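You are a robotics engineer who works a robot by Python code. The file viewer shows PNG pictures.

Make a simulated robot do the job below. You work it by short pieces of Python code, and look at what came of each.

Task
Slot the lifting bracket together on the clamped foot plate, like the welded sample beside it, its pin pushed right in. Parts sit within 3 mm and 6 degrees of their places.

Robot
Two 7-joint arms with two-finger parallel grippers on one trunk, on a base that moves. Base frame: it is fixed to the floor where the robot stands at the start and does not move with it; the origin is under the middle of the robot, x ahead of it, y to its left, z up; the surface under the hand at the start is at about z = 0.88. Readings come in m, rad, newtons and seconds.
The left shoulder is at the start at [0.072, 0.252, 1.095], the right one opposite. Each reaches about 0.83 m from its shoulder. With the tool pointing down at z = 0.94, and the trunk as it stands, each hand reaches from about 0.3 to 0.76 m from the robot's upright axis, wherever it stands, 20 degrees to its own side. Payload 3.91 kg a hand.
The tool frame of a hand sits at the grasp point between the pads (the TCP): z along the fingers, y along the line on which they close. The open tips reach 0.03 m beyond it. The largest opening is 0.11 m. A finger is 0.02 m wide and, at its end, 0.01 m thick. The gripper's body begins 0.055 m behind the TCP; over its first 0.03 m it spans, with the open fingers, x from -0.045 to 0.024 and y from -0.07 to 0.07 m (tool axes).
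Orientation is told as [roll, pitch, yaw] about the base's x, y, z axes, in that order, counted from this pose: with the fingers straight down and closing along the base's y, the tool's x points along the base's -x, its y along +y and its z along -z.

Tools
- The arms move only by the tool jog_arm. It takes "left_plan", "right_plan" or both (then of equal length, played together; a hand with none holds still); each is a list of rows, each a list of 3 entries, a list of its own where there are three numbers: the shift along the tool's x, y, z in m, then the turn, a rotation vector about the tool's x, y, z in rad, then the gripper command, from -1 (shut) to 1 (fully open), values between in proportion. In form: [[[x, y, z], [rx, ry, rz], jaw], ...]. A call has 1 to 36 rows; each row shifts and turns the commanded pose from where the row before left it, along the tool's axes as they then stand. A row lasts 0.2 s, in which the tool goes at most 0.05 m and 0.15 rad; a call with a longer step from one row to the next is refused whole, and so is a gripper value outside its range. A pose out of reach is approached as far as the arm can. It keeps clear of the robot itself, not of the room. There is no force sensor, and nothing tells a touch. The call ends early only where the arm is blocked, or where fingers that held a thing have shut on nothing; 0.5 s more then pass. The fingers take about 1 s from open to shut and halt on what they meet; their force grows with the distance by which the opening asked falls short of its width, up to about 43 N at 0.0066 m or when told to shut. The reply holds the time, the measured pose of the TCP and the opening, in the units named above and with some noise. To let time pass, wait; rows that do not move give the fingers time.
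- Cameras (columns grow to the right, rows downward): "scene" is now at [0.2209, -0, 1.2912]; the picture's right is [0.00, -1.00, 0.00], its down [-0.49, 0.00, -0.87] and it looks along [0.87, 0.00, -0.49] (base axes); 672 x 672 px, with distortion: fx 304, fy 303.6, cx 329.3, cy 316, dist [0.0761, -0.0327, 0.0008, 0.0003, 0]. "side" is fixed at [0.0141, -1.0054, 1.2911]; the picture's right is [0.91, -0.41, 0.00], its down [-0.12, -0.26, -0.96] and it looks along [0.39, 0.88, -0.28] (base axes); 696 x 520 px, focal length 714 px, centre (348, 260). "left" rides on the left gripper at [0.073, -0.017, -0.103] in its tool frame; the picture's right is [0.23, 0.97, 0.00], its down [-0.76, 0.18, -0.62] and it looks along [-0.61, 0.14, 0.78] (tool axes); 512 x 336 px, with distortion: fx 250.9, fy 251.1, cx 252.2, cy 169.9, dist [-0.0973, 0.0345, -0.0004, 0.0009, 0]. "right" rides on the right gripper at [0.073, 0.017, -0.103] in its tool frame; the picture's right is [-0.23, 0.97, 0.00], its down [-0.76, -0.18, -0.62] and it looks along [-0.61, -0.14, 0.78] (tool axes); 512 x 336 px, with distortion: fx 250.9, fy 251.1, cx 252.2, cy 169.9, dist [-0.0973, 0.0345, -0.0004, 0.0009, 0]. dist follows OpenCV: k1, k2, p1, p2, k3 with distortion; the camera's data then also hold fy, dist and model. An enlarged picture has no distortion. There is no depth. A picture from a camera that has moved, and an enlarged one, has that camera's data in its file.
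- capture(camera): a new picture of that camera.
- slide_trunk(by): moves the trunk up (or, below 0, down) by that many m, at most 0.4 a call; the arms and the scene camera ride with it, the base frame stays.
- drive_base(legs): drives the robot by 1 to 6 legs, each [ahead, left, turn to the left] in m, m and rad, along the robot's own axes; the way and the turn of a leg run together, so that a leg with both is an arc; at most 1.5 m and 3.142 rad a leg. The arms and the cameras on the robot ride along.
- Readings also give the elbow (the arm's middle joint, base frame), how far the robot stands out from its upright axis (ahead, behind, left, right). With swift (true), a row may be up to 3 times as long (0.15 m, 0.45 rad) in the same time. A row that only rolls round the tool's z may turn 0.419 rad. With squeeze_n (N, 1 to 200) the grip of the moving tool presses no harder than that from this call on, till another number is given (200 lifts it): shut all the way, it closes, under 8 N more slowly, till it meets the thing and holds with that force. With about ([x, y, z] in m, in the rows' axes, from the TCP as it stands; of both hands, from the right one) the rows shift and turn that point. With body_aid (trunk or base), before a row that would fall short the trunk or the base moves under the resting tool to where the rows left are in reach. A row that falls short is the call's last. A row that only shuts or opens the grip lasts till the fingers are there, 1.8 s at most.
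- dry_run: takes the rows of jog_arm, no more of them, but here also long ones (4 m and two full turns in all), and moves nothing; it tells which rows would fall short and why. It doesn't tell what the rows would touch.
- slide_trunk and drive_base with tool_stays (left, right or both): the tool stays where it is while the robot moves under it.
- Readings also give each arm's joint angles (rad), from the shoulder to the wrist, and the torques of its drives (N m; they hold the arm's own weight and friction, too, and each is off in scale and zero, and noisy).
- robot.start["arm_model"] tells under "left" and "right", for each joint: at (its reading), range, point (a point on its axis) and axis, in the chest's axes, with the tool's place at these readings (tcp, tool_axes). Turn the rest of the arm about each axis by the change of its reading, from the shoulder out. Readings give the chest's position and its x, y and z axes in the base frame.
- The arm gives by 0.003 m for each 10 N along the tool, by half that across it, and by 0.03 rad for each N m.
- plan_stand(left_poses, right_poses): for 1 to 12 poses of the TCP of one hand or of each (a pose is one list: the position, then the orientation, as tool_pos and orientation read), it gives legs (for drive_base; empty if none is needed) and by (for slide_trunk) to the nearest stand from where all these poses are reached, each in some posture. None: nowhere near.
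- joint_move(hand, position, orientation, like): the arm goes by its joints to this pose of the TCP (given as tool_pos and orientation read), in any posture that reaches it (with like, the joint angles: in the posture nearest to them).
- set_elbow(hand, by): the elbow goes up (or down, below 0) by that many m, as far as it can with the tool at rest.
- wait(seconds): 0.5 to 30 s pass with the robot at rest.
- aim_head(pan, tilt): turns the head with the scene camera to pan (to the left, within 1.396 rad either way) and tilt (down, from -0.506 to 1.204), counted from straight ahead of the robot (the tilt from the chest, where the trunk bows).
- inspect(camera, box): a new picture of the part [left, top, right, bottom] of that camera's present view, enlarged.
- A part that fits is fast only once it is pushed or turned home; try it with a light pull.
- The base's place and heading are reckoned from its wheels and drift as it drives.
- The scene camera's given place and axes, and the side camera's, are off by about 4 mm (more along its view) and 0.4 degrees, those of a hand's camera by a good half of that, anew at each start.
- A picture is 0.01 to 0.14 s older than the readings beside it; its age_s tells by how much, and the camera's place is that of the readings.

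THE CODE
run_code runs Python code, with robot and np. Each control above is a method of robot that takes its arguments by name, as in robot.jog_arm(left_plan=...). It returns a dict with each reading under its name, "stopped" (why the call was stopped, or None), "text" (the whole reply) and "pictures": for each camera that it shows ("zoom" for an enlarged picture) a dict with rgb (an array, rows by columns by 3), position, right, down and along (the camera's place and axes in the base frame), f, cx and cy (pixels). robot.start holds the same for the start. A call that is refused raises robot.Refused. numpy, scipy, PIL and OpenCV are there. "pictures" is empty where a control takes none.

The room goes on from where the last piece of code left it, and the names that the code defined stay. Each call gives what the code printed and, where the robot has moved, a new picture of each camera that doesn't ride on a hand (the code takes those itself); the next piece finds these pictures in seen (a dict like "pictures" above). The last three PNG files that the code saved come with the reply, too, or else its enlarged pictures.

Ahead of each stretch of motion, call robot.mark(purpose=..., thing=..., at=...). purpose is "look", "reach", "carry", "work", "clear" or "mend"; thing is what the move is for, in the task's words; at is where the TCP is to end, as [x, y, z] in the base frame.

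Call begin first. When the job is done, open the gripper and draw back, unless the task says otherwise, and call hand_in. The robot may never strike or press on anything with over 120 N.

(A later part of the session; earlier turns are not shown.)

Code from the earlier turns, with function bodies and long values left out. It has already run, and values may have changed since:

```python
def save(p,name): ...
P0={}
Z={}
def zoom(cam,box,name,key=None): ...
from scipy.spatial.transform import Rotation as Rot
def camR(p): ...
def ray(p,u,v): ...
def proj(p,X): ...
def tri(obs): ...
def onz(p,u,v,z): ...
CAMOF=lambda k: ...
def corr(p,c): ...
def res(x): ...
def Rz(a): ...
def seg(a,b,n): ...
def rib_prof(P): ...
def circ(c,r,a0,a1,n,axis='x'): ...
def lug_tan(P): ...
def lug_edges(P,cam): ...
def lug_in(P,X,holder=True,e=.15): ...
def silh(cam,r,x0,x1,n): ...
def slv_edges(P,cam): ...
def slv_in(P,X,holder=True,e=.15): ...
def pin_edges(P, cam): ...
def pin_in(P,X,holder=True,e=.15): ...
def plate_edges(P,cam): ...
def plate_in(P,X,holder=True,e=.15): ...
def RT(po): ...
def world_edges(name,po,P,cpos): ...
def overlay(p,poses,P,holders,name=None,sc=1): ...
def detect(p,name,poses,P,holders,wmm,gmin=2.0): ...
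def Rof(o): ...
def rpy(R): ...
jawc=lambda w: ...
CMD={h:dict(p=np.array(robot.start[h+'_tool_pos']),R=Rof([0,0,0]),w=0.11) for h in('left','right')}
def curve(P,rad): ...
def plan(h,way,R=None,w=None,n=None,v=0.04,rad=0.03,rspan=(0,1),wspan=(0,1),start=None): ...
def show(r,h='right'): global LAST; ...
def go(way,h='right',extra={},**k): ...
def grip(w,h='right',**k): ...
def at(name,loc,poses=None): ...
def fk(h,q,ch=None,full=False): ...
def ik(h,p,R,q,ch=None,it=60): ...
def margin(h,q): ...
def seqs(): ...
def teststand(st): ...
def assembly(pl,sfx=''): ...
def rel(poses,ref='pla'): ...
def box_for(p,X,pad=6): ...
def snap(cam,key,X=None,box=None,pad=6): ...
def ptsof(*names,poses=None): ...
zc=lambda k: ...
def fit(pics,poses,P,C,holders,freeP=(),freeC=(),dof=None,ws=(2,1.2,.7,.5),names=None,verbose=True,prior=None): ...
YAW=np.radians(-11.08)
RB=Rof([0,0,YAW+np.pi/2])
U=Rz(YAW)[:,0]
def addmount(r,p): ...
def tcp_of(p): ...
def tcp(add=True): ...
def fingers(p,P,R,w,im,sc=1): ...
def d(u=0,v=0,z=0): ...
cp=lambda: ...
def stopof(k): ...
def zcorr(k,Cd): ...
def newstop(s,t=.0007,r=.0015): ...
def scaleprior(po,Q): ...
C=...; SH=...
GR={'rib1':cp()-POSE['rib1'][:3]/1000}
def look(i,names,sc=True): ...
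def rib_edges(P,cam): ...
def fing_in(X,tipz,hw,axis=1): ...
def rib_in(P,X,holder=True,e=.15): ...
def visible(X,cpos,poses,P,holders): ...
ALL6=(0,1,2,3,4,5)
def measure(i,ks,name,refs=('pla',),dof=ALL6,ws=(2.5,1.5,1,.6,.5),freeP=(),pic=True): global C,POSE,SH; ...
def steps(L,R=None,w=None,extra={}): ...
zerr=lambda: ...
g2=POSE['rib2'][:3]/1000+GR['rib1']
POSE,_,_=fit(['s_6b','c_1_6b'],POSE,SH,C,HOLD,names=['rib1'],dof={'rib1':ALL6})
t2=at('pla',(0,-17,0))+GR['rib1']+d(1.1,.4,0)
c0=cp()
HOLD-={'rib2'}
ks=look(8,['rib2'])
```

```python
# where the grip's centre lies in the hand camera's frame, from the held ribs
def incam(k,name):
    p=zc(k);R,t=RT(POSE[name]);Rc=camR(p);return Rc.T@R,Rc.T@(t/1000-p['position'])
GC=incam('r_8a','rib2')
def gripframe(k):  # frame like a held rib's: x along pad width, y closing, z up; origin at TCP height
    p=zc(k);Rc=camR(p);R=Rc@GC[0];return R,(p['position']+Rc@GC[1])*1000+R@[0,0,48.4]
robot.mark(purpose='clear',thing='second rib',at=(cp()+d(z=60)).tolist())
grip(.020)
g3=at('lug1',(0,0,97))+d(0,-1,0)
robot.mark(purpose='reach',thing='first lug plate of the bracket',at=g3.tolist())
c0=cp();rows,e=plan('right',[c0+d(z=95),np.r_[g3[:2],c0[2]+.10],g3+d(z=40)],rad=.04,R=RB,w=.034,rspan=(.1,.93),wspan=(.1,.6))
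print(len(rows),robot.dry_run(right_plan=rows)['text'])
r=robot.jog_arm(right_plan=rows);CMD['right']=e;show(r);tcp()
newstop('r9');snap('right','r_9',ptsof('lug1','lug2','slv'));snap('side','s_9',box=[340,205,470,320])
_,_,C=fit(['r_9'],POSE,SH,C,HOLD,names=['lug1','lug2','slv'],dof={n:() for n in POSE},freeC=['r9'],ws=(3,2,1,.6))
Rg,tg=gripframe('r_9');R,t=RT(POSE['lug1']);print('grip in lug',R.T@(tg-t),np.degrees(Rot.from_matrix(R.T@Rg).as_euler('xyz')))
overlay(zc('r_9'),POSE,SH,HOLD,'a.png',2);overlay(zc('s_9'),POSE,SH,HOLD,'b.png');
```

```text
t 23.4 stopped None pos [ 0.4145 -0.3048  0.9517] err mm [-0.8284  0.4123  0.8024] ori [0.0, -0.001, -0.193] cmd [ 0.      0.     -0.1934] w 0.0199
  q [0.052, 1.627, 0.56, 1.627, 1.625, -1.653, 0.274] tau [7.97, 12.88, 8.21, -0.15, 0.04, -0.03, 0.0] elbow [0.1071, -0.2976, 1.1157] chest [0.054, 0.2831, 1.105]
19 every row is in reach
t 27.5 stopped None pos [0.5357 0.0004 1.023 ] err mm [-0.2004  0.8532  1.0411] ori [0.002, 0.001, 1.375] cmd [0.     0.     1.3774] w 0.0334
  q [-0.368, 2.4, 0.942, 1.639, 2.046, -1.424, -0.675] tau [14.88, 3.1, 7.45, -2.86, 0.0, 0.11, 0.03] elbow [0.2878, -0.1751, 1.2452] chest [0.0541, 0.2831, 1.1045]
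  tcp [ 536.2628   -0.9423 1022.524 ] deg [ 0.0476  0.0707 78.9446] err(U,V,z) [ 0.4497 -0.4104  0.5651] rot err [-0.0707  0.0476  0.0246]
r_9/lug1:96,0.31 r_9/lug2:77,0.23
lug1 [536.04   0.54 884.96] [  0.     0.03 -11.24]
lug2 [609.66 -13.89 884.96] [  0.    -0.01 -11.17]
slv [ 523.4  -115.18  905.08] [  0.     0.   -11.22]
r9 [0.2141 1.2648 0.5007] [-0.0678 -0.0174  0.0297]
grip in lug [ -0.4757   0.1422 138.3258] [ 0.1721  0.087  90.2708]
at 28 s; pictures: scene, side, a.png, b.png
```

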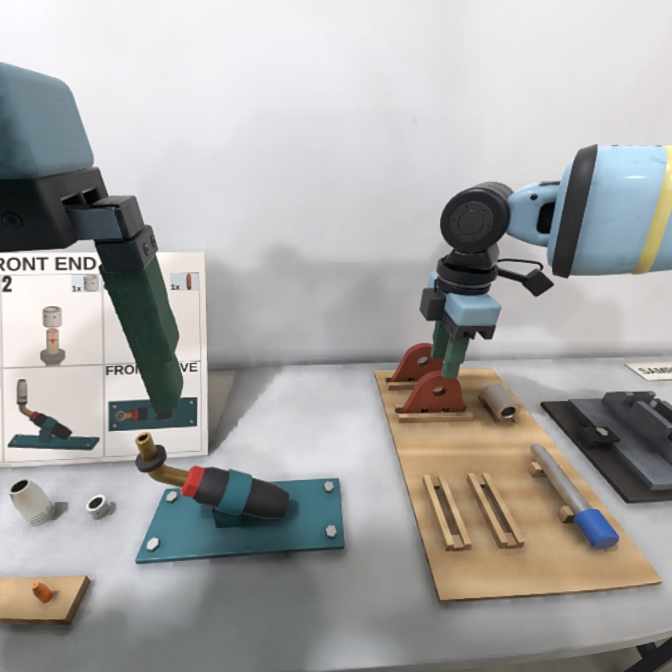

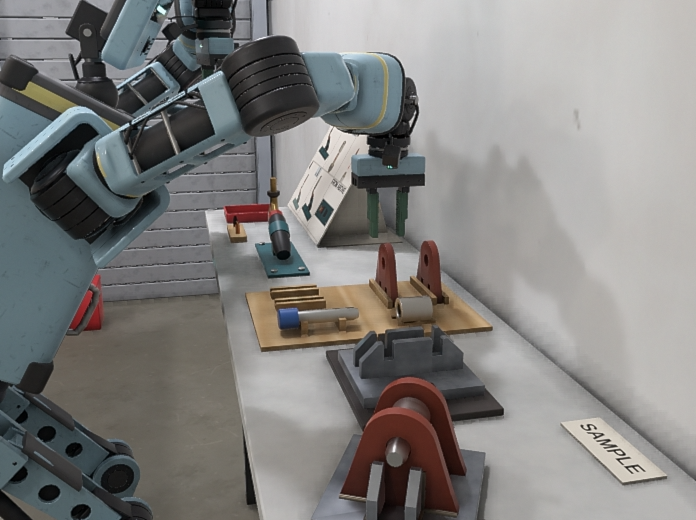

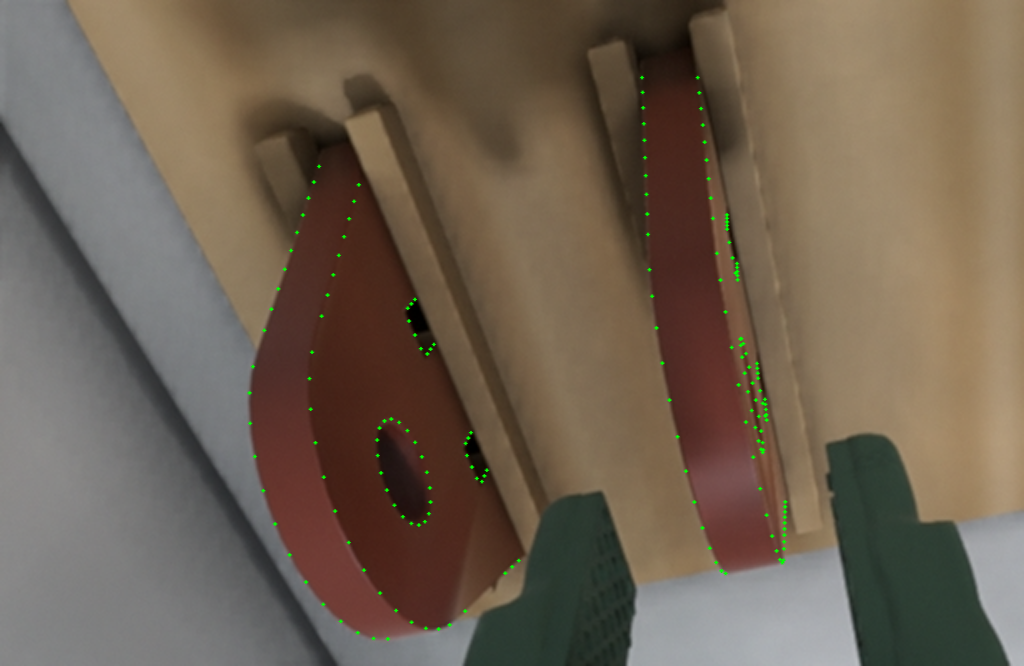

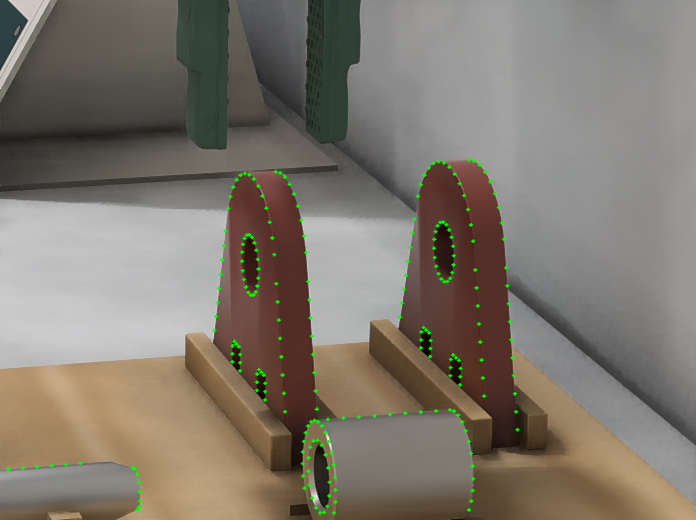

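```python
RBg=Rof([0,0,YAW+np.pi/2-np.radians(.2)])
go([cp()+d(.4,0,-43)],n=4,w=.028,R=RBg);grip(0)
GR['lug1']=cp()-POSE['lug1'][:3]/1000;print(GR)
snap('side','s_9b',ptsof('rib1','rib2'),pad=15);snap('scene','c_1_9b',ptsof('rib1','rib2'),pad=15)
POSE,_,_=fit(['s_9b','c_1_9b'],POSE,SH,C,HOLD,names=['rib1','rib2'],dof={'rib1':ALL6,'rib2':ALL6});rel({k:POSE[k] for k in('pla','rib1','rib2')})
if .009<LAST['right_gripper_width']<.0135:
    t3=at('pla',(31.2,.1,-1.5))+GR['lug1']
    robot.mark(purpose='carry',thing='first lug plate into the ribs\' far notches',at=t3.tolist())
    c0=cp();go([c0+d(z=88),np.r_[t3[:2],c0[2]+.088],t3+d(z=50)],rad=.02,v=.04,R=RB,rspan=(.2,.8));tcp()
    HOLD-={'lug1'};POSE['lug1'][:3]=at('pla',(31.2,0,47.3))*1000
    ks=look(10,['lug1','rib1','rib2']);measure(10,ks,'lug1',refs=('pla','rib1','rib2'))
```

```text
t 28.8 stopped None pos [ 0.5365 -0.001   0.9813] err mm [ 0.2071 -0.47    2.3411] ori [0.004, 0.001, 1.375] cmd [0.     0.     1.3739] w 0.028
  q [-0.428, 2.391, 0.908, 1.676, 1.997, -1.339, -0.654] tau [14.88, 3.0, 7.43, -2.57, 0.0, 0.12, 0.03] elbow [0.2945, -0.179, 1.228] chest [0.054, 0.2831, 1.1045]
t 29.3 stopped None pos [ 0.5365 -0.0009  0.9811] err mm [ 0.2071 -0.37    2.1411] ori [0.004, 0.001, 1.375] cmd [0.     0.     1.3739] w 0.0119
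  q [-0.428, 2.391, 0.908, 1.677, 1.997, -1.337, -0.654] tau [15.44, 2.94, 7.46, -2.53, 0.0, 0.08, 0.01] elbow [0.2945, -0.179, 1.228] chest [0.0541, 0.2831, 1.1045]
{'rib1': array([-0.0002, -0.0015,  0.0484]), 'lug1': array([ 0.0003, -0.0011,  0.094 ])}
s_9b/rib1:100,0.19 s_9b/rib2:137,0.18 c_1_9b/rib1:110,0.17 c_1_9b/rib2:51,0.16
rib1 [ 422.43 -270.23  902.25] [  0.01   0.01 -11.13]
rib2 [ 415.03 -303.7   902.26] [  0.56  -0.19 -11.03]
  rib1 in pla [ 0.59 17.35  0.21] [0.01 0.01 0.01]
  rib2 in pla [ -0.2  -16.92   0.21] [ 0.56 -0.19  0.12]
t 32.6 stopped None pos [ 0.4495 -0.2937  1.0464] err mm [0.1129 0.4415 1.8535] ori [0.003, 0.001, 1.377] cmd [0.     0.     1.3774] w 0.012
  q [-0.077, 1.838, 0.789, 1.449, 1.77, -1.765, -1.311] tau [11.87, 13.43, 9.67, -1.27, 0.08, 0.0, 0.01] elbow [0.1518, -0.2853, 1.1731] chest [0.0544, 0.2828, 1.1044]
  tcp [ 449.9103 -295.0623 1044.5474] deg [ 0.244   0.0722 78.9039] err(U,V,z) [ 0.6905 -0.8031  0.0009] rot err [-0.0722  0.2441 -0.0163]
r_10a/lug1:55,0.25 r_10a/pla:42,0.19 r_10a/rib1:86,0.33 r_10a/rib2:97,0.30 r_10b/lug1:58,0.28 r_10b/pla:45,0.21 r_10b/rib1:90,0.31 r_10b/rib2:97,0.29 s_10/lug1:79,0.15 s_10/pla:30,0.27 s_10/rib1:82,0.21 s_10/rib2:127,0.21 c_1_10/lug1:83,0.23 c_1_10/pla:32,0.32 c_1_10/rib1:118,0.23 c_1_10/rib2:53,0.25
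lug1 [ 449.31 -293.44  949.92] [  0.04   0.08 -11.11]
pla [ 418.5  -287.14  902.05] [  0.     0.   -11.14]
rib1 [ 422.43 -270.23  902.25] [  0.01   0.01 -11.13]
rib2 [ 415.03 -303.7   902.26] [  0.56  -0.19 -11.03]
r10 [0.1758 0.7936 0.5195] [-0.0949 -0.0672  0.0253]
  rib2 in pla [ -0.2  -16.92   0.21] [ 0.56 -0.19  0.12]
  rib1 in pla [ 0.59 17.35  0.21] [0.01 0.01 0.01]
  lug1 in pla [31.45 -0.22 47.88] [0.04 0.08 0.04]
at 33 s; pictures: scene, side, a.png, b.png, c.png
```

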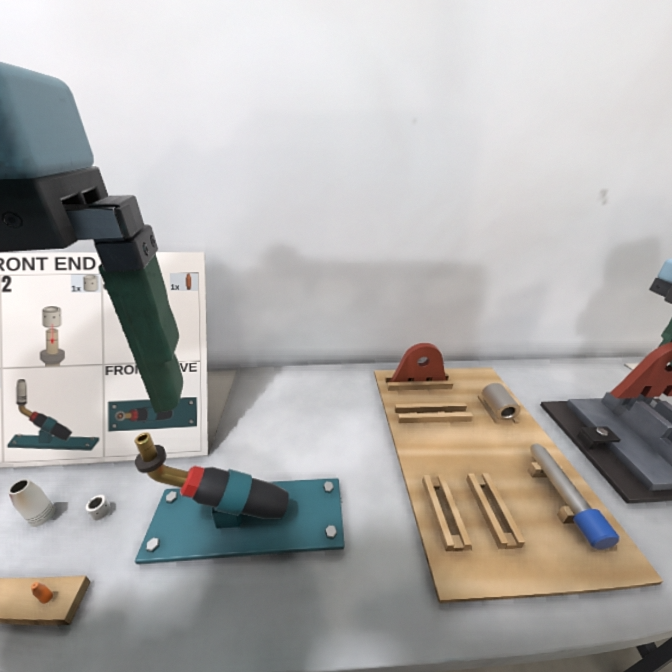

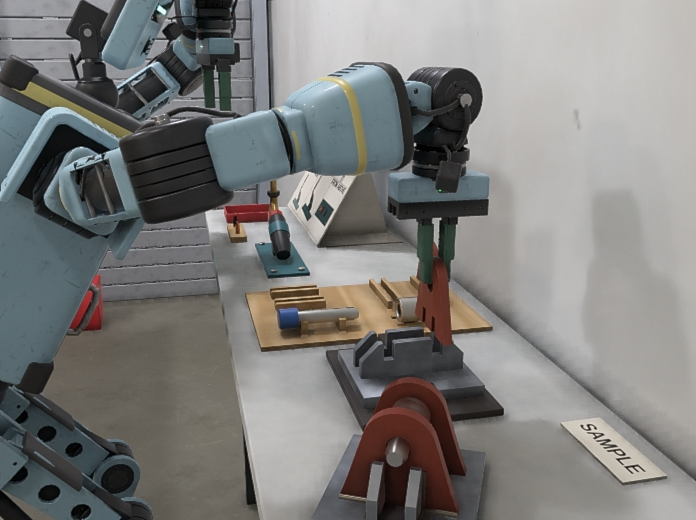

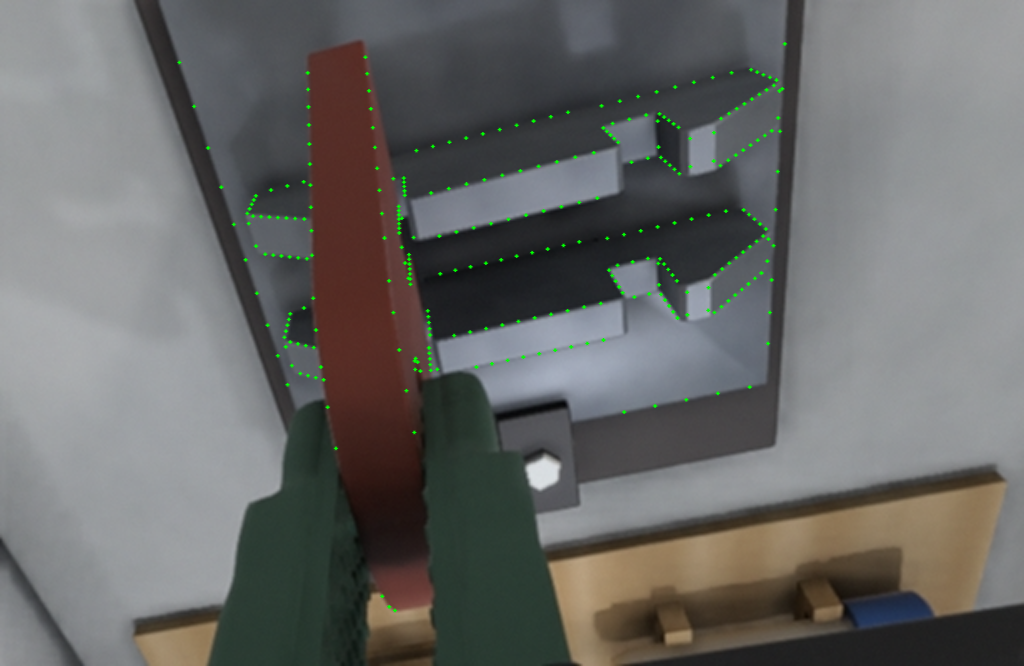

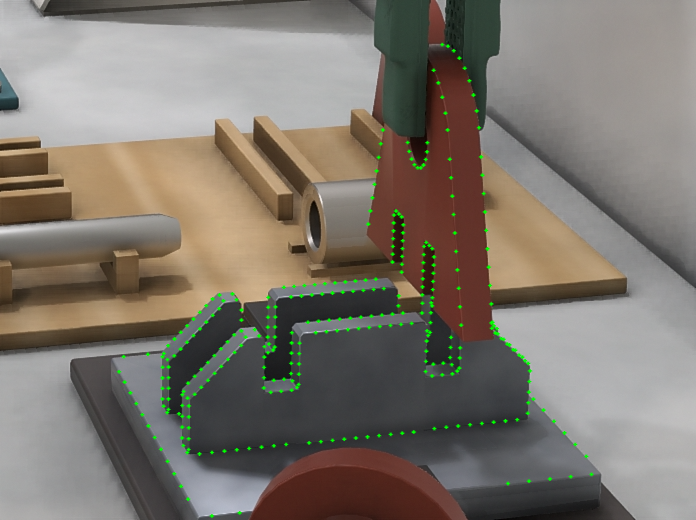

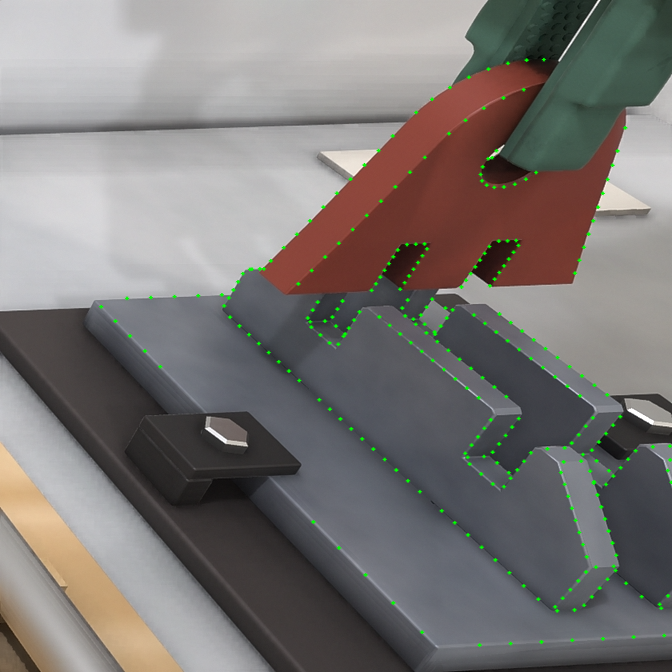

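```python
steps([(-.15,.4,-2.5),(0,0,-4),(0,0,-7),(0,0,-8),(0,0,-5),(0,0,-3.5),(0,0,-3.5)])
if zerr()<3.2: steps([(0,0,-4),(0,0,-6),(0,0,-4),(0,0,-2.5)])
tcp();POSE['lug1'][:3]=at('pla',(31.3,.15,-1.3))*1000
ks=look(11,['lug1','rib1','rib2']);measure(11,ks,'lug1',refs=('pla','rib1','rib2'))
```

```text
t 34.3 stopped None pos [ 0.4496 -0.2938  1.0115] err mm [ 0.2833 -0.0799  0.4535] ori [0.003, 0.001, 1.377] cmd [0.     0.     1.3774] w 0.012
  q [-0.11, 1.803, 0.759, 1.494, 1.749, -1.696, -1.297] tau [11.57, 12.92, 9.91, -1.19, 0.01, 0.05, -0.02] elbow [0.1468, -0.2897, 1.159] chest [0.0543, 0.2827, 1.1044]
t 35.5 stopped None pos [ 0.4497 -0.2946  0.9954] err mm [ 0.3833 -0.8799  0.8535] ori [-0.003, 0.002, 1.377] cmd [0.     0.     1.3774] w 0.012
  q [-0.126, 1.785, 0.745, 1.513, 1.735, -1.658, -1.292] tau [10.58, 12.82, 9.34, -0.92, 0.06, 0.17, -0.04] elbow [0.143, -0.2914, 1.1531] chest [0.0542, 0.2828, 1.1044]
  tcp [ 449.611  -295.3493  995.0464] deg [-0.1205  0.0296 78.8692] err(U,V,z) [ 0.6019 -1.5423  0.4999] rot err [-0.0297 -0.1205 -0.0508]
r_11a/lug1:51,0.20 r_11a/pla:32,0.36 r_11a/rib1:77,0.27 r_11a/rib2:99,0.37 r_11b/lug1:50,0.18 r_11b/pla:33,0.38 r_11b/rib1:77,0.28 r_11b/rib2:97,0.36 s_11/lug1:47,0.13 s_11/pla:29,0.23 s_11/rib1:78,0.16 s_11/rib2:95,0.34 c_1_11/lug1:54,0.20 c_1_11/pla:30,0.30 c_1_11/rib1:99,0.18 c_1_11/rib2:23,0.33
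lug1 [ 449.92 -292.49  900.62] [  0.28  -0.24 -11.06]
pla [ 418.5  -287.14  902.05] [  0.     0.   -11.14]
rib1 [ 422.43 -270.23  902.25] [  0.01   0.01 -11.13]
rib2 [ 415.03 -303.7   902.26] [  0.56  -0.19 -11.03]
r11 [0.3659 1.4611 0.4273] [-0.1276 -0.1427  0.1647]
  rib2 in pla [ -0.2  -16.92   0.21] [ 0.56 -0.19  0.12]
  rib1 in pla [ 0.59 17.35  0.21] [0.01 0.01 0.01]
  lug1 in pla [31.86  0.82 -1.43] [ 0.28 -0.24  0.09]
at 36 s; pictures: scene, side, a.png, b.png, c.png
```

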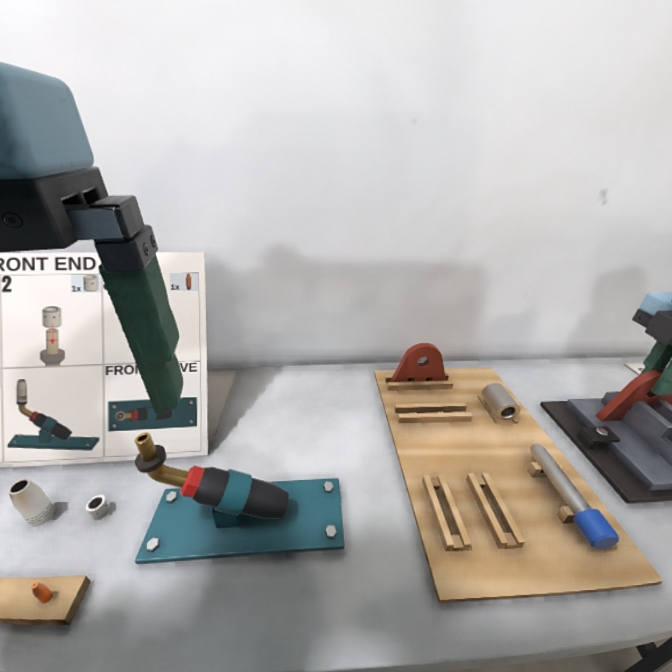

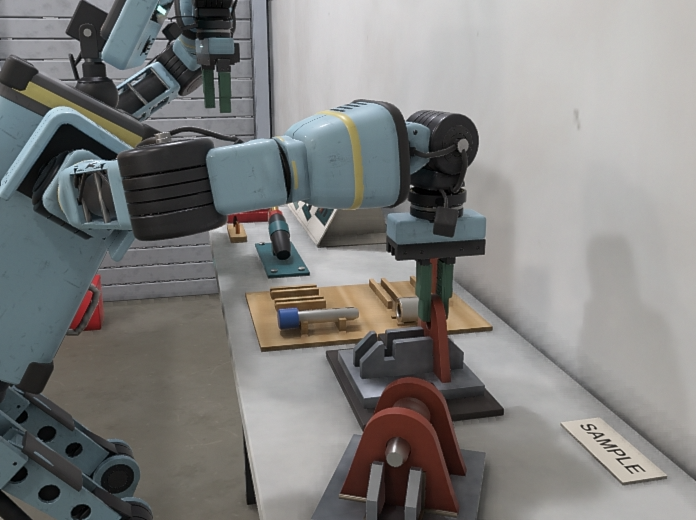

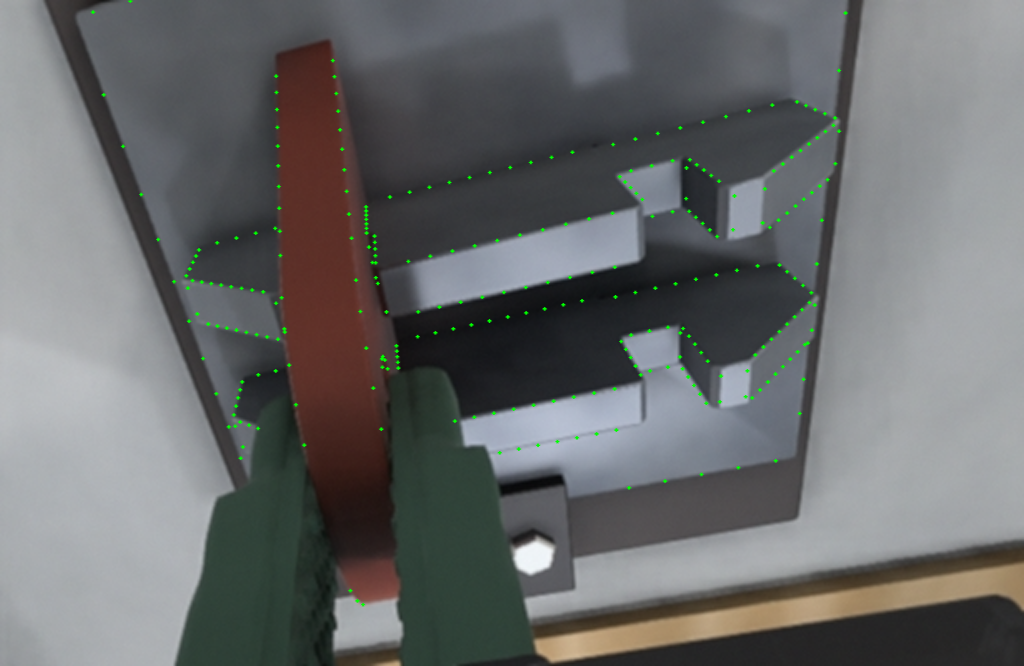

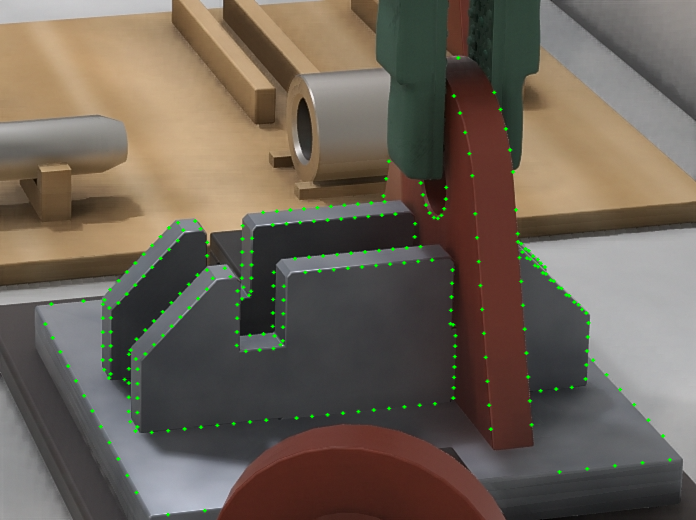

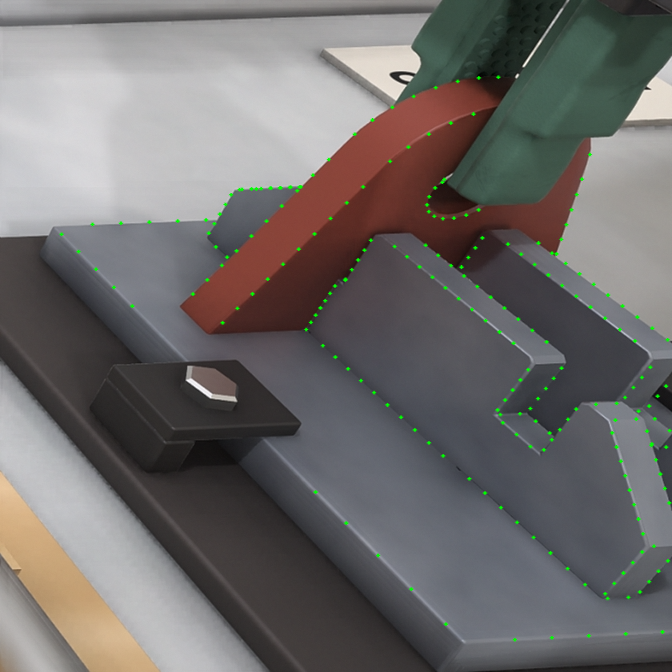

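```python
Z['c_full']=dict(P0['scene'],old=True);Z['s_full']=dict(P0['side'],old=True)
wp,e=tri([(zc('c_full'),555,216),(zc('s_full'),577,119),(corr(seen['scene'],C['scene']),603,197)]);print(wp,e,'wall u',wp@U,'lug2 u',POSE['lug2'][:3]@U)
print([onz(zc('r_9'),u/2,v/2,.879)@U for u,v in((2,122),(337,665))])
g4=POSE['lug2'][:3]/1000+GR['lug1']
c0=cp();rows,e=plan('right',[c0+d(z=55),np.r_[g4[:2],c0[2]+.055],g4],rad=.022,R=RBg,w=.03,rspan=(.2,.8),start=dict(CMD['right'],w=.03))
print(len(rows),robot.dry_run(right_plan=rows)['text'])
rows2,e2=plan('right',[g4+d(z=70),g4+d(-50,-120,88)],n=6,start=e)
print(robot.dry_run(right_plan=rows+rows2)['text'])
```

```text
[ 0.6393 -0.3065  1.2043] [0.9954 0.3793 0.7671] wall u 0.6863055717599021 lug2 u 600.9656410021037
[np.float64(0.6790238071527585), np.float64(0.6794056586302272)]
15 every row is in reach
every row is in reach
at 36 s; pictures: scene, side
```

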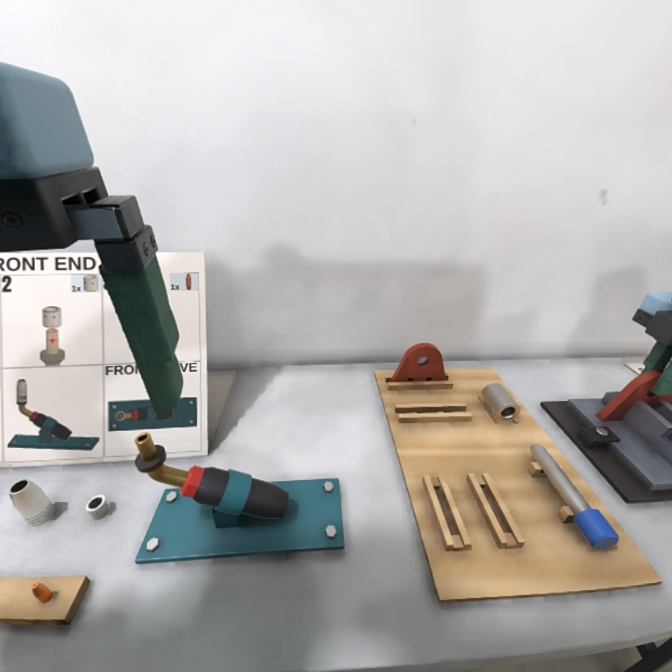

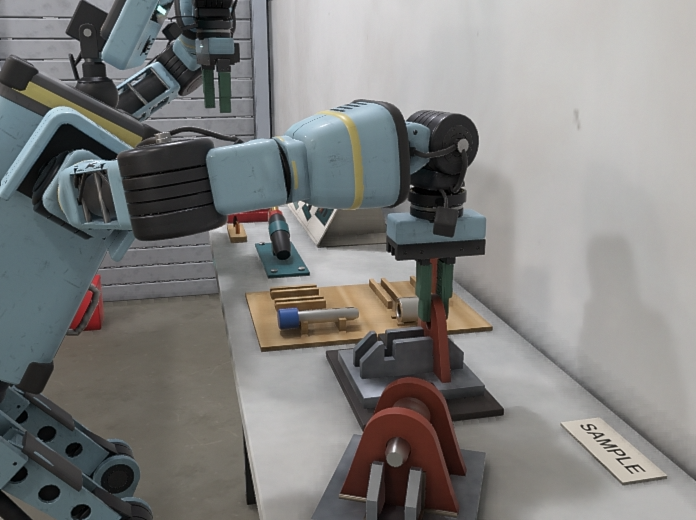

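```python
robot.mark(purpose='clear',thing='first lug plate',at=(cp()+d(z=55)).tolist())
grip(.03)
robot.mark(purpose='reach',thing='second lug plate of the bracket',at=g4.tolist())
c0=cp();go([c0+d(z=55),np.r_[g4[:2],c0[2]+.055],g4],rad=.022,R=RBg,rspan=(.2,.8),n=16)
if LAST['stopped'] is None and np.linalg.norm(np.array(LAST['right_tool_pos'])-cp())<.004: grip(0)
tcp()
newstop('r12');snap('right','r_12',ptsof('lug2'));snap('side','s_12',box=[360,170,510,320])
overlay(zc('r_12'),POSE,SH,HOLD,'a.png',2);overlay(zc('s_12'),POSE,SH,HOLD,'b.png');
N=['rib1','rib2','lug1'];snap('side','s_12b',ptsof(*N),pad=10);snap('scene','c_1_12b',ptsof(*N),pad=10)
POSE,_,_=fit(['s_12b','c_1_12b'],POSE,SH,C,HOLD,names=N,dof={n:ALL6 for n in N});rel({k:POSE[k] for k in['pla']+N})
```

```text
t 36.2 stopped None pos [ 0.4487 -0.2935  0.9956] err mm [-0.6167  0.2201  1.0535] ori [-0.003, 0.002, 1.377] cmd [0.     0.     1.3774] w 0.0296
  q [-0.124, 1.784, 0.744, 1.517, 1.733, -1.658, -1.29] tau [9.86, 10.96, 8.05, -0.76, -0.02, 0.01, -0.02] elbow [0.1441, -0.2894, 1.1518] chest [0.0541, 0.283, 1.1044]
t 39.6 stopped None pos [ 0.611  -0.0145  0.9801] err mm [1.0811 0.4559 1.1432] ori [-0.003, 0.0, 1.375] cmd [0.     0.     1.3739] w 0.0296
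  q [-0.592, 2.513, 1.011, 1.299, 1.997, -1.415, -0.846] tau [17.73, 1.84, 7.18, -2.4, -0.01, 0.09, -0.05] elbow [0.3309, -0.1476, 1.2034] chest [0.054, 0.2831, 1.1047]
t 40.2 stopped None pos [ 0.6106 -0.0145  0.9802] err mm [0.6811 0.4559 1.2432] ori [-0.001, 0.002, 1.376] cmd [0.     0.     1.3739] w 0.0122
  q [-0.592, 2.513, 1.011, 1.299, 1.998, -1.415, -0.846] tau [17.03, 2.51, 7.23, -3.32, -0.05, 0.09, -0.01] elbow [0.3329, -0.1439, 1.2063] chest [0.0539, 0.2831, 1.1047]
  tcp [610.6505 -15.2519 980.0096] deg [-0.0264  0.0541 78.9292] err(U,V,z) [ 0.7749 -0.1499  1.0528] rot err [-0.0542 -0.0263  0.2092]
s_12b/rib1:78,0.18 s_12b/rib2:111,0.16 s_12b/lug1:75,0.15 c_1_12b/rib1:97,0.16 c_1_12b/rib2:32,0.22 c_1_12b/lug1:77,0.19
rib1 [ 422.43 -270.28  902.23] [  0.05   0.03 -11.33]
rib2 [ 415.59 -303.7   902.24] [  0.08   0.07 -10.29]
lug1 [ 449.92 -292.52  900.74] [  0.19  -0.2  -11.03]
  rib1 in pla [ 0.6  17.3   0.18] [ 0.05  0.03 -0.19]
  rib2 in pla [  0.35 -16.81   0.19] [0.08 0.07 0.86]
  lug1 in pla [31.87  0.8  -1.31] [ 0.19 -0.2   0.12]
at 40 s; pictures: scene, side, a.png, b.png
```

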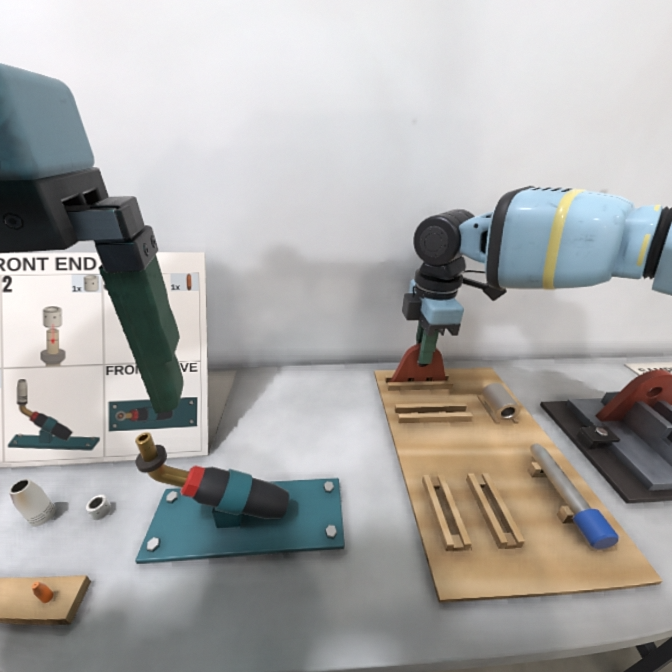

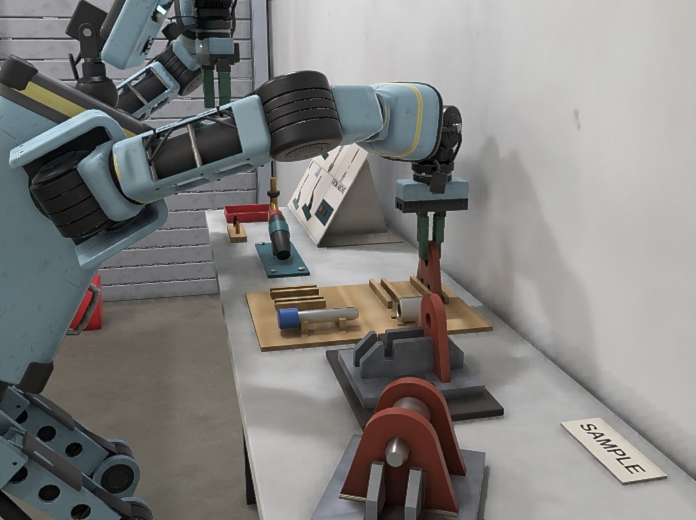

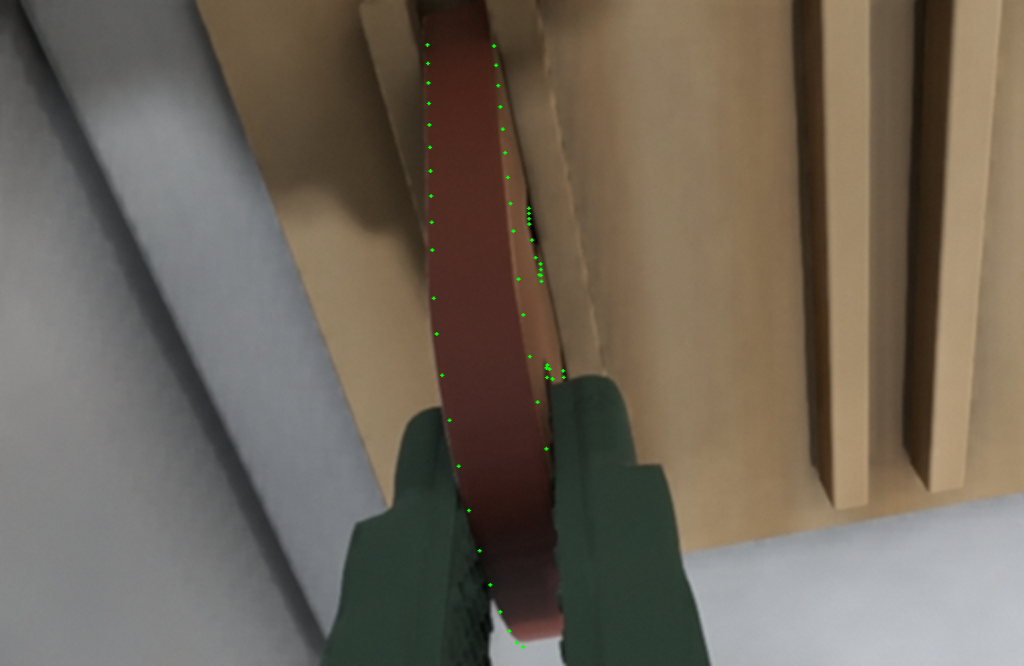

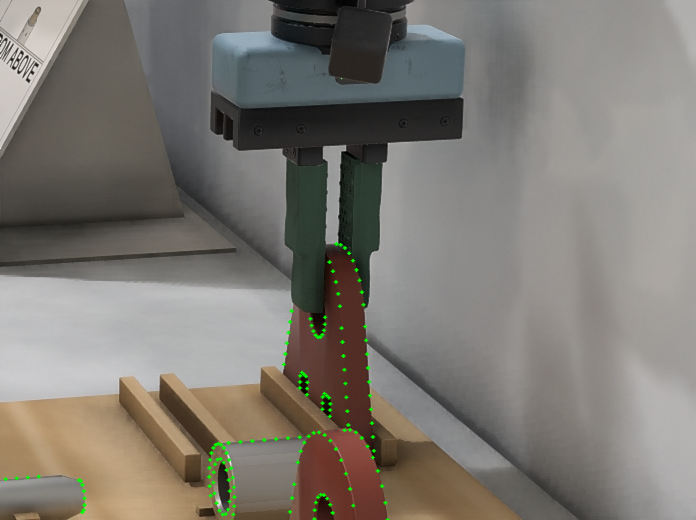

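```python
def curve(P,rad):
    P=[np.array(p,float) for p in P];out=[P[0]];rads=list(rad) if np.ndim(rad) else [rad]*len(P)
    for a,b,c,rd in zip(P,P[1:],P[2:],rads):
        la,lc=np.linalg.norm(a-b),np.linalg.norm(c-b)
        s=b+(a-b)/la*min(rd,la*.5);e=b+(c-b)/lc*min(rd*1.3,lc*.5)
        for t in np.linspace(0,1,20):out.append((1-t)**2*s+2*t*(1-t)*b+t*t*e)
    out.append(P[-1]);return np.array(out)
t4=at('pla',(-30.6,.1,-1.5))+GR['lug1']+d(-.4,.2,0)
robot.mark(purpose='carry',thing='second lug plate into the ribs\' near notches',at=t4.tolist())
c0=cp();zt=c0[2]+.09
go([c0+d(z=60),np.r_[(t4+d(20,140))[:2],zt],np.r_[t4[:2],zt],t4+d(z=50)],rad=[.025,.07,.025],v=.04,R=RB,rspan=(.2,.8));tcp()
HOLD-={'lug2'};POSE['lug2'][:3]=at('pla',(-30.6,0,48))*1000
ks=look(13,['lug2','lug1','rib1','rib2'])
def measure2(i,ks,names,refs=('pla',),ws=(2,1.2,.8,.5),dofs={},pic=True):
    global POSE,C
    dd={n:() for n in refs};dd.update({n:ALL6 for n in names});dd.update(dofs)
    POSE,_,C=fit(ks,POSE,SH,C,HOLD,names=list(names)+list(refs),dof=dd,freeC=[f'r{i}'],ws=ws)
    al=list(dict.fromkeys(['pla',*names,*refs]));rel({k:POSE[k] for k in al})
    if pic:
        for k,n,sc in zip([ks[0]]+ks[2:4],'abc',(2,1,1)):overlay(zc(k),{q:POSE[q] for q in al},SH,HOLD,n+'.png',sc)
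measure2(13,ks,['lug2','rib1','rib2'],refs=('pla','lug1'))
```

```text
t 43.5 stopped None pos [ 0.3882 -0.2822  1.0453] err mm [-0.1984 -0.2768  0.7535] ori [-0.001, 0.002, 1.376] cmd [0.     0.     1.3774] w 0.0122
  q [0.047, 1.607, 0.874, 1.707, 1.658, -1.955, -1.204] tau [8.52, 13.63, 9.45, -0.05, -0.03, 0.1, 0.05] elbow [0.1039, -0.299, 1.1159] chest [0.0543, 0.2828, 1.1047]
  tcp [ 387.9899 -282.3814 1044.9997] deg [-0.0754  0.02   78.75  ] err(U,V,z) [-0.3128 -0.5282  0.4532] rot err [-0.0201 -0.0754 -0.17  ]
r_13a/lug2:59,0.25 r_13a/rib1:51,0.26 r_13a/rib2:71,0.29 r_13a/pla:32,0.32 r_13a/lug1:89,0.21 r_13b/lug2:59,0.25 r_13b/rib1:52,0.28 r_13b/rib2:71,0.30 r_13b/pla:33,0.46 r_13b/lug1:87,0.21 s_13/lug2:77,0.19 s_13/rib1:64,0.20 s_13/rib2:107,0.22 s_13/pla:30,0.23 s_13/lug1:77,0.16 c_1_13/lug2:32,0.16 c_1_13/rib1:88,0.21 c_1_13/rib2:18,0.27 c_1_13/pla:30,0.34 c_1_13/lug1:80,0.21
lug2 [ 387.57 -281.16  949.79] [  0.19  -0.09 -11.11]
rib1 [ 422.42 -269.98  902.3 ] [  0.17  -0.04 -11.04]
rib2 [ 415.67 -303.76  902.25] [ -0.16   0.15 -10.52]
pla [ 418.5  -287.14  902.05] [  0.     0.   -11.14]
lug1 [ 449.92 -292.52  900.74] [  0.19  -0.2  -11.03]
r13 [0.144  0.648  0.7449] [-0.0529 -0.0059 -0.1332]
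  lug2 in pla [-31.5   -0.11  47.74] [ 0.19 -0.09  0.03]
  rib1 in pla [ 0.53 17.59  0.25] [ 0.17 -0.04  0.11]
  rib2 in pla [  0.44 -16.85   0.2 ] [-0.16  0.15  0.62]
  lug1 in pla [31.87  0.8  -1.31] [ 0.19 -0.2   0.12]
at 44 s; pictures: scene, side, a.png, b.png, c.png
```

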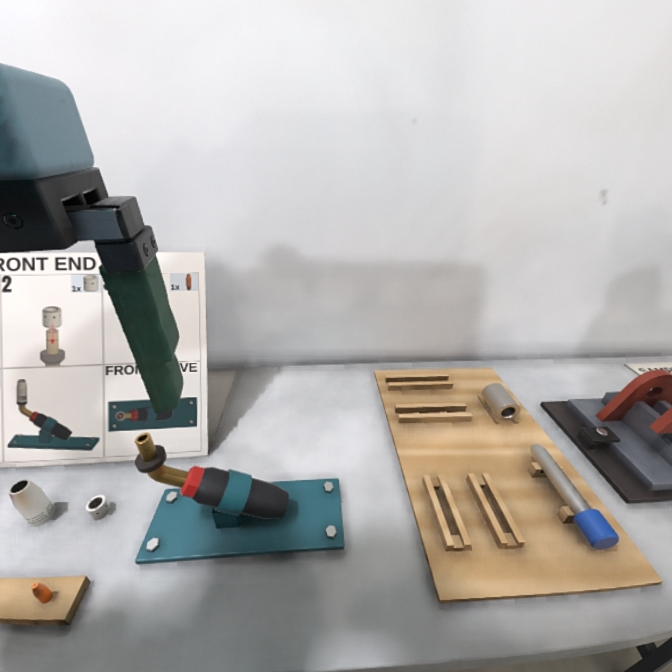

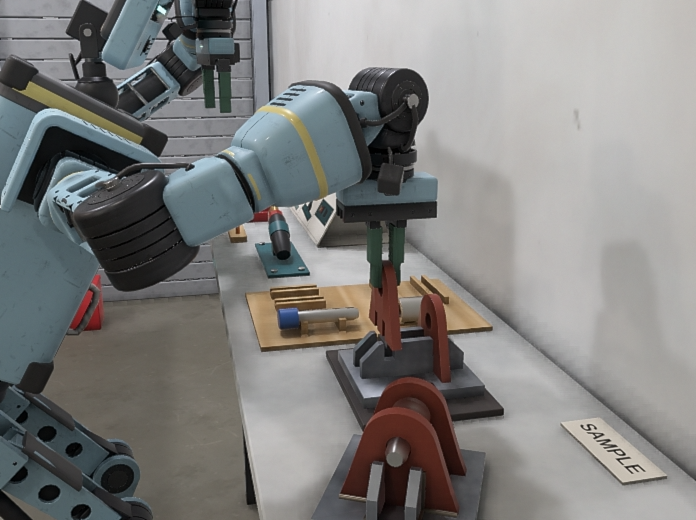

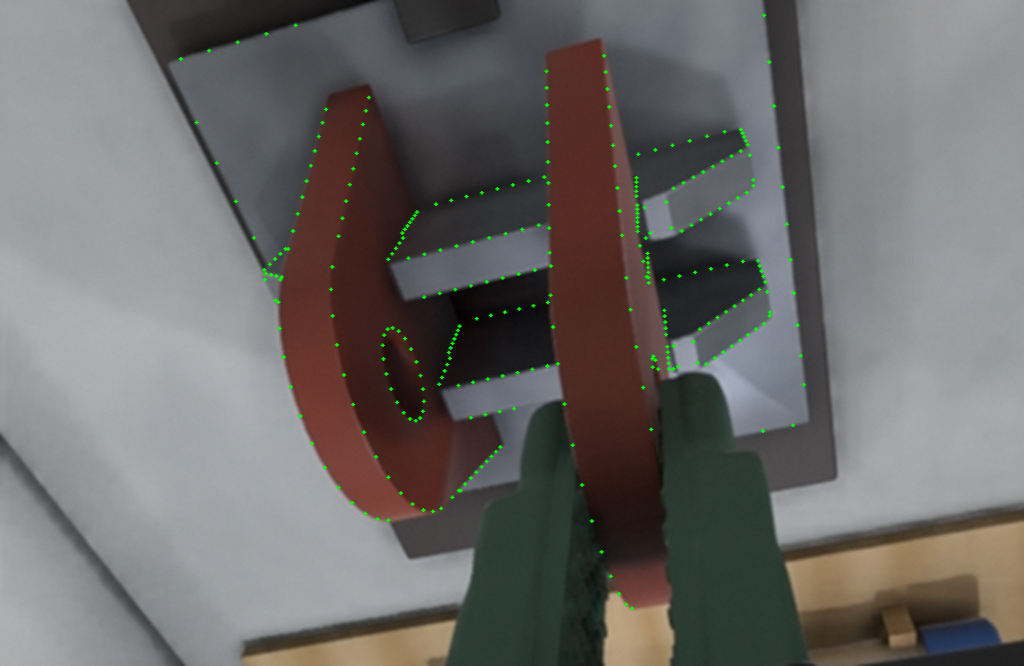

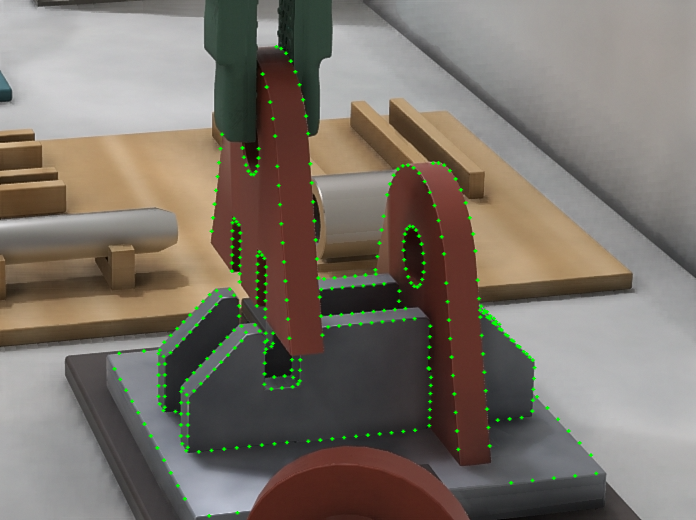

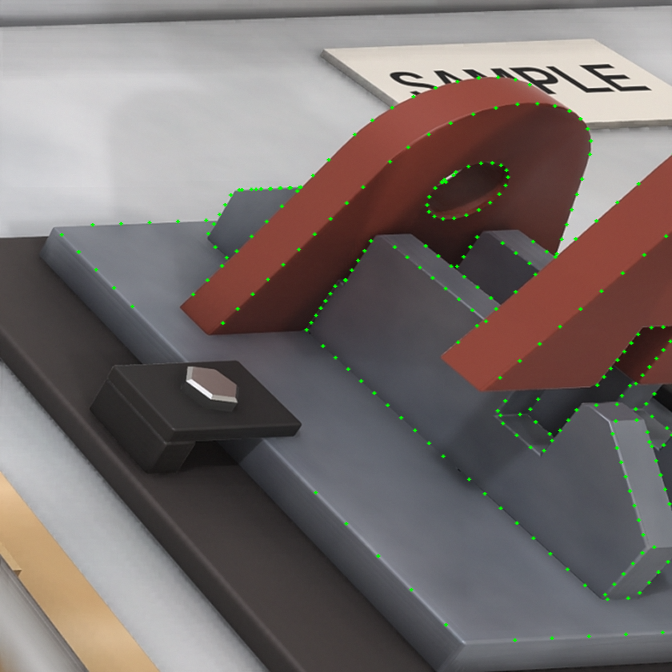

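```python
steps([(.65,.1,-2.5),(0,0,-4),(0,0,-7),(0,0,-8),(0,0,-5),(0,0,-3.5),(0,0,-3.5)])
if zerr()<2.8: steps([(0,0,-4),(0,0,-6),(0,0,-4),(0,0,-2.3)])
tcp();POSE['lug2'][:3]=at('pla',(-30.7,.3,-1.3))*1000
ks=look(14,['lug2','lug1','rib1','rib2']);measure2(14,ks,['lug2','rib1','rib2','lug1'])
```

```text
t 45.4 stopped None pos [ 0.3888 -0.2824  1.0107] err mm [-0.2555 -0.45   -0.3465] ori [-0.001, 0.002, 1.376] cmd [0.     0.     1.3774] w 0.0122
  q [0.019, 1.564, 0.833, 1.742, 1.62, -1.892, -1.206] tau [8.92, 13.96, 9.78, -0.16, -0.02, -0.01, -0.01] elbow [0.0983, -0.3027, 1.103] chest [0.0543, 0.2828, 1.1047]
t 46.4 stopped None pos [ 0.3888 -0.2815  0.9961] err mm [-0.2555  0.45    1.3535] ori [-0.001, 0.002, 1.376] cmd [0.     0.     1.3774] w 0.0122
  q [0.007, 1.546, 0.813, 1.756, 1.602, -1.862, -1.206] tau [8.07, 13.79, 9.31, -0.01, -0.11, 0.07, 0.03] elbow [0.0945, -0.302, 1.098] chest [0.0542, 0.2828, 1.1047]
  tcp [ 389.9344 -283.8894  995.688 ] deg [-0.0629 -0.0194 78.8112] err(U,V,z) [ 1.2353 -1.7343  0.9415] rot err [ 0.0193 -0.0629 -0.1088]
r_14a/lug2:51,0.13 r_14a/rib1:35,0.14 r_14a/rib2:66,0.20 r_14a/lug1:82,0.18 r_14a/pla:31,0.43 r_14b/lug2:51,0.15 r_14b/rib1:32,0.17 r_14b/rib2:64,0.23 r_14b/lug1:80,0.19 r_14b/pla:28,0.36 s_14/lug2:44,0.16 s_14/rib1:59,0.14 s_14/rib2:94,0.17 s_14/lug1:74,0.12 s_14/pla:29,0.22 c_1_14/lug2:40,0.17 c_1_14/rib1:78,0.18 c_1_14/rib2:15,0.14 c_1_14/lug1:78,0.25 c_1_14/pla:27,0.30
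lug2 [ 389.   -280.75  900.88] [  0.57  -0.05 -10.91]
rib1 [ 422.42 -270.18  902.32] [  0.05  -0.08 -11.07]
rib2 [ 415.7  -303.68  902.31] [  0.    -0.   -10.61]
lug1 [ 449.69 -292.85  900.7 ] [ -0.07   0.1  -11.27]
pla [ 418.5  -287.14  902.05] [  0.     0.   -11.14]
r14 [1.3182 1.5565 1.2171] [-0.0961  0.0077 -0.0419]
  lug2 in pla [-30.18   0.57  -1.16] [ 0.57 -0.05  0.23]
  rib1 in pla [ 0.57 17.4   0.27] [ 0.05 -0.08  0.08]
  rib2 in pla [  0.45 -16.77   0.27] [ 0.   -0.    0.54]
  lug1 in pla [31.71  0.43 -1.35] [-0.07  0.1  -0.13]
at 46 s; pictures: scene, side, a.png, b.png, c.png
```

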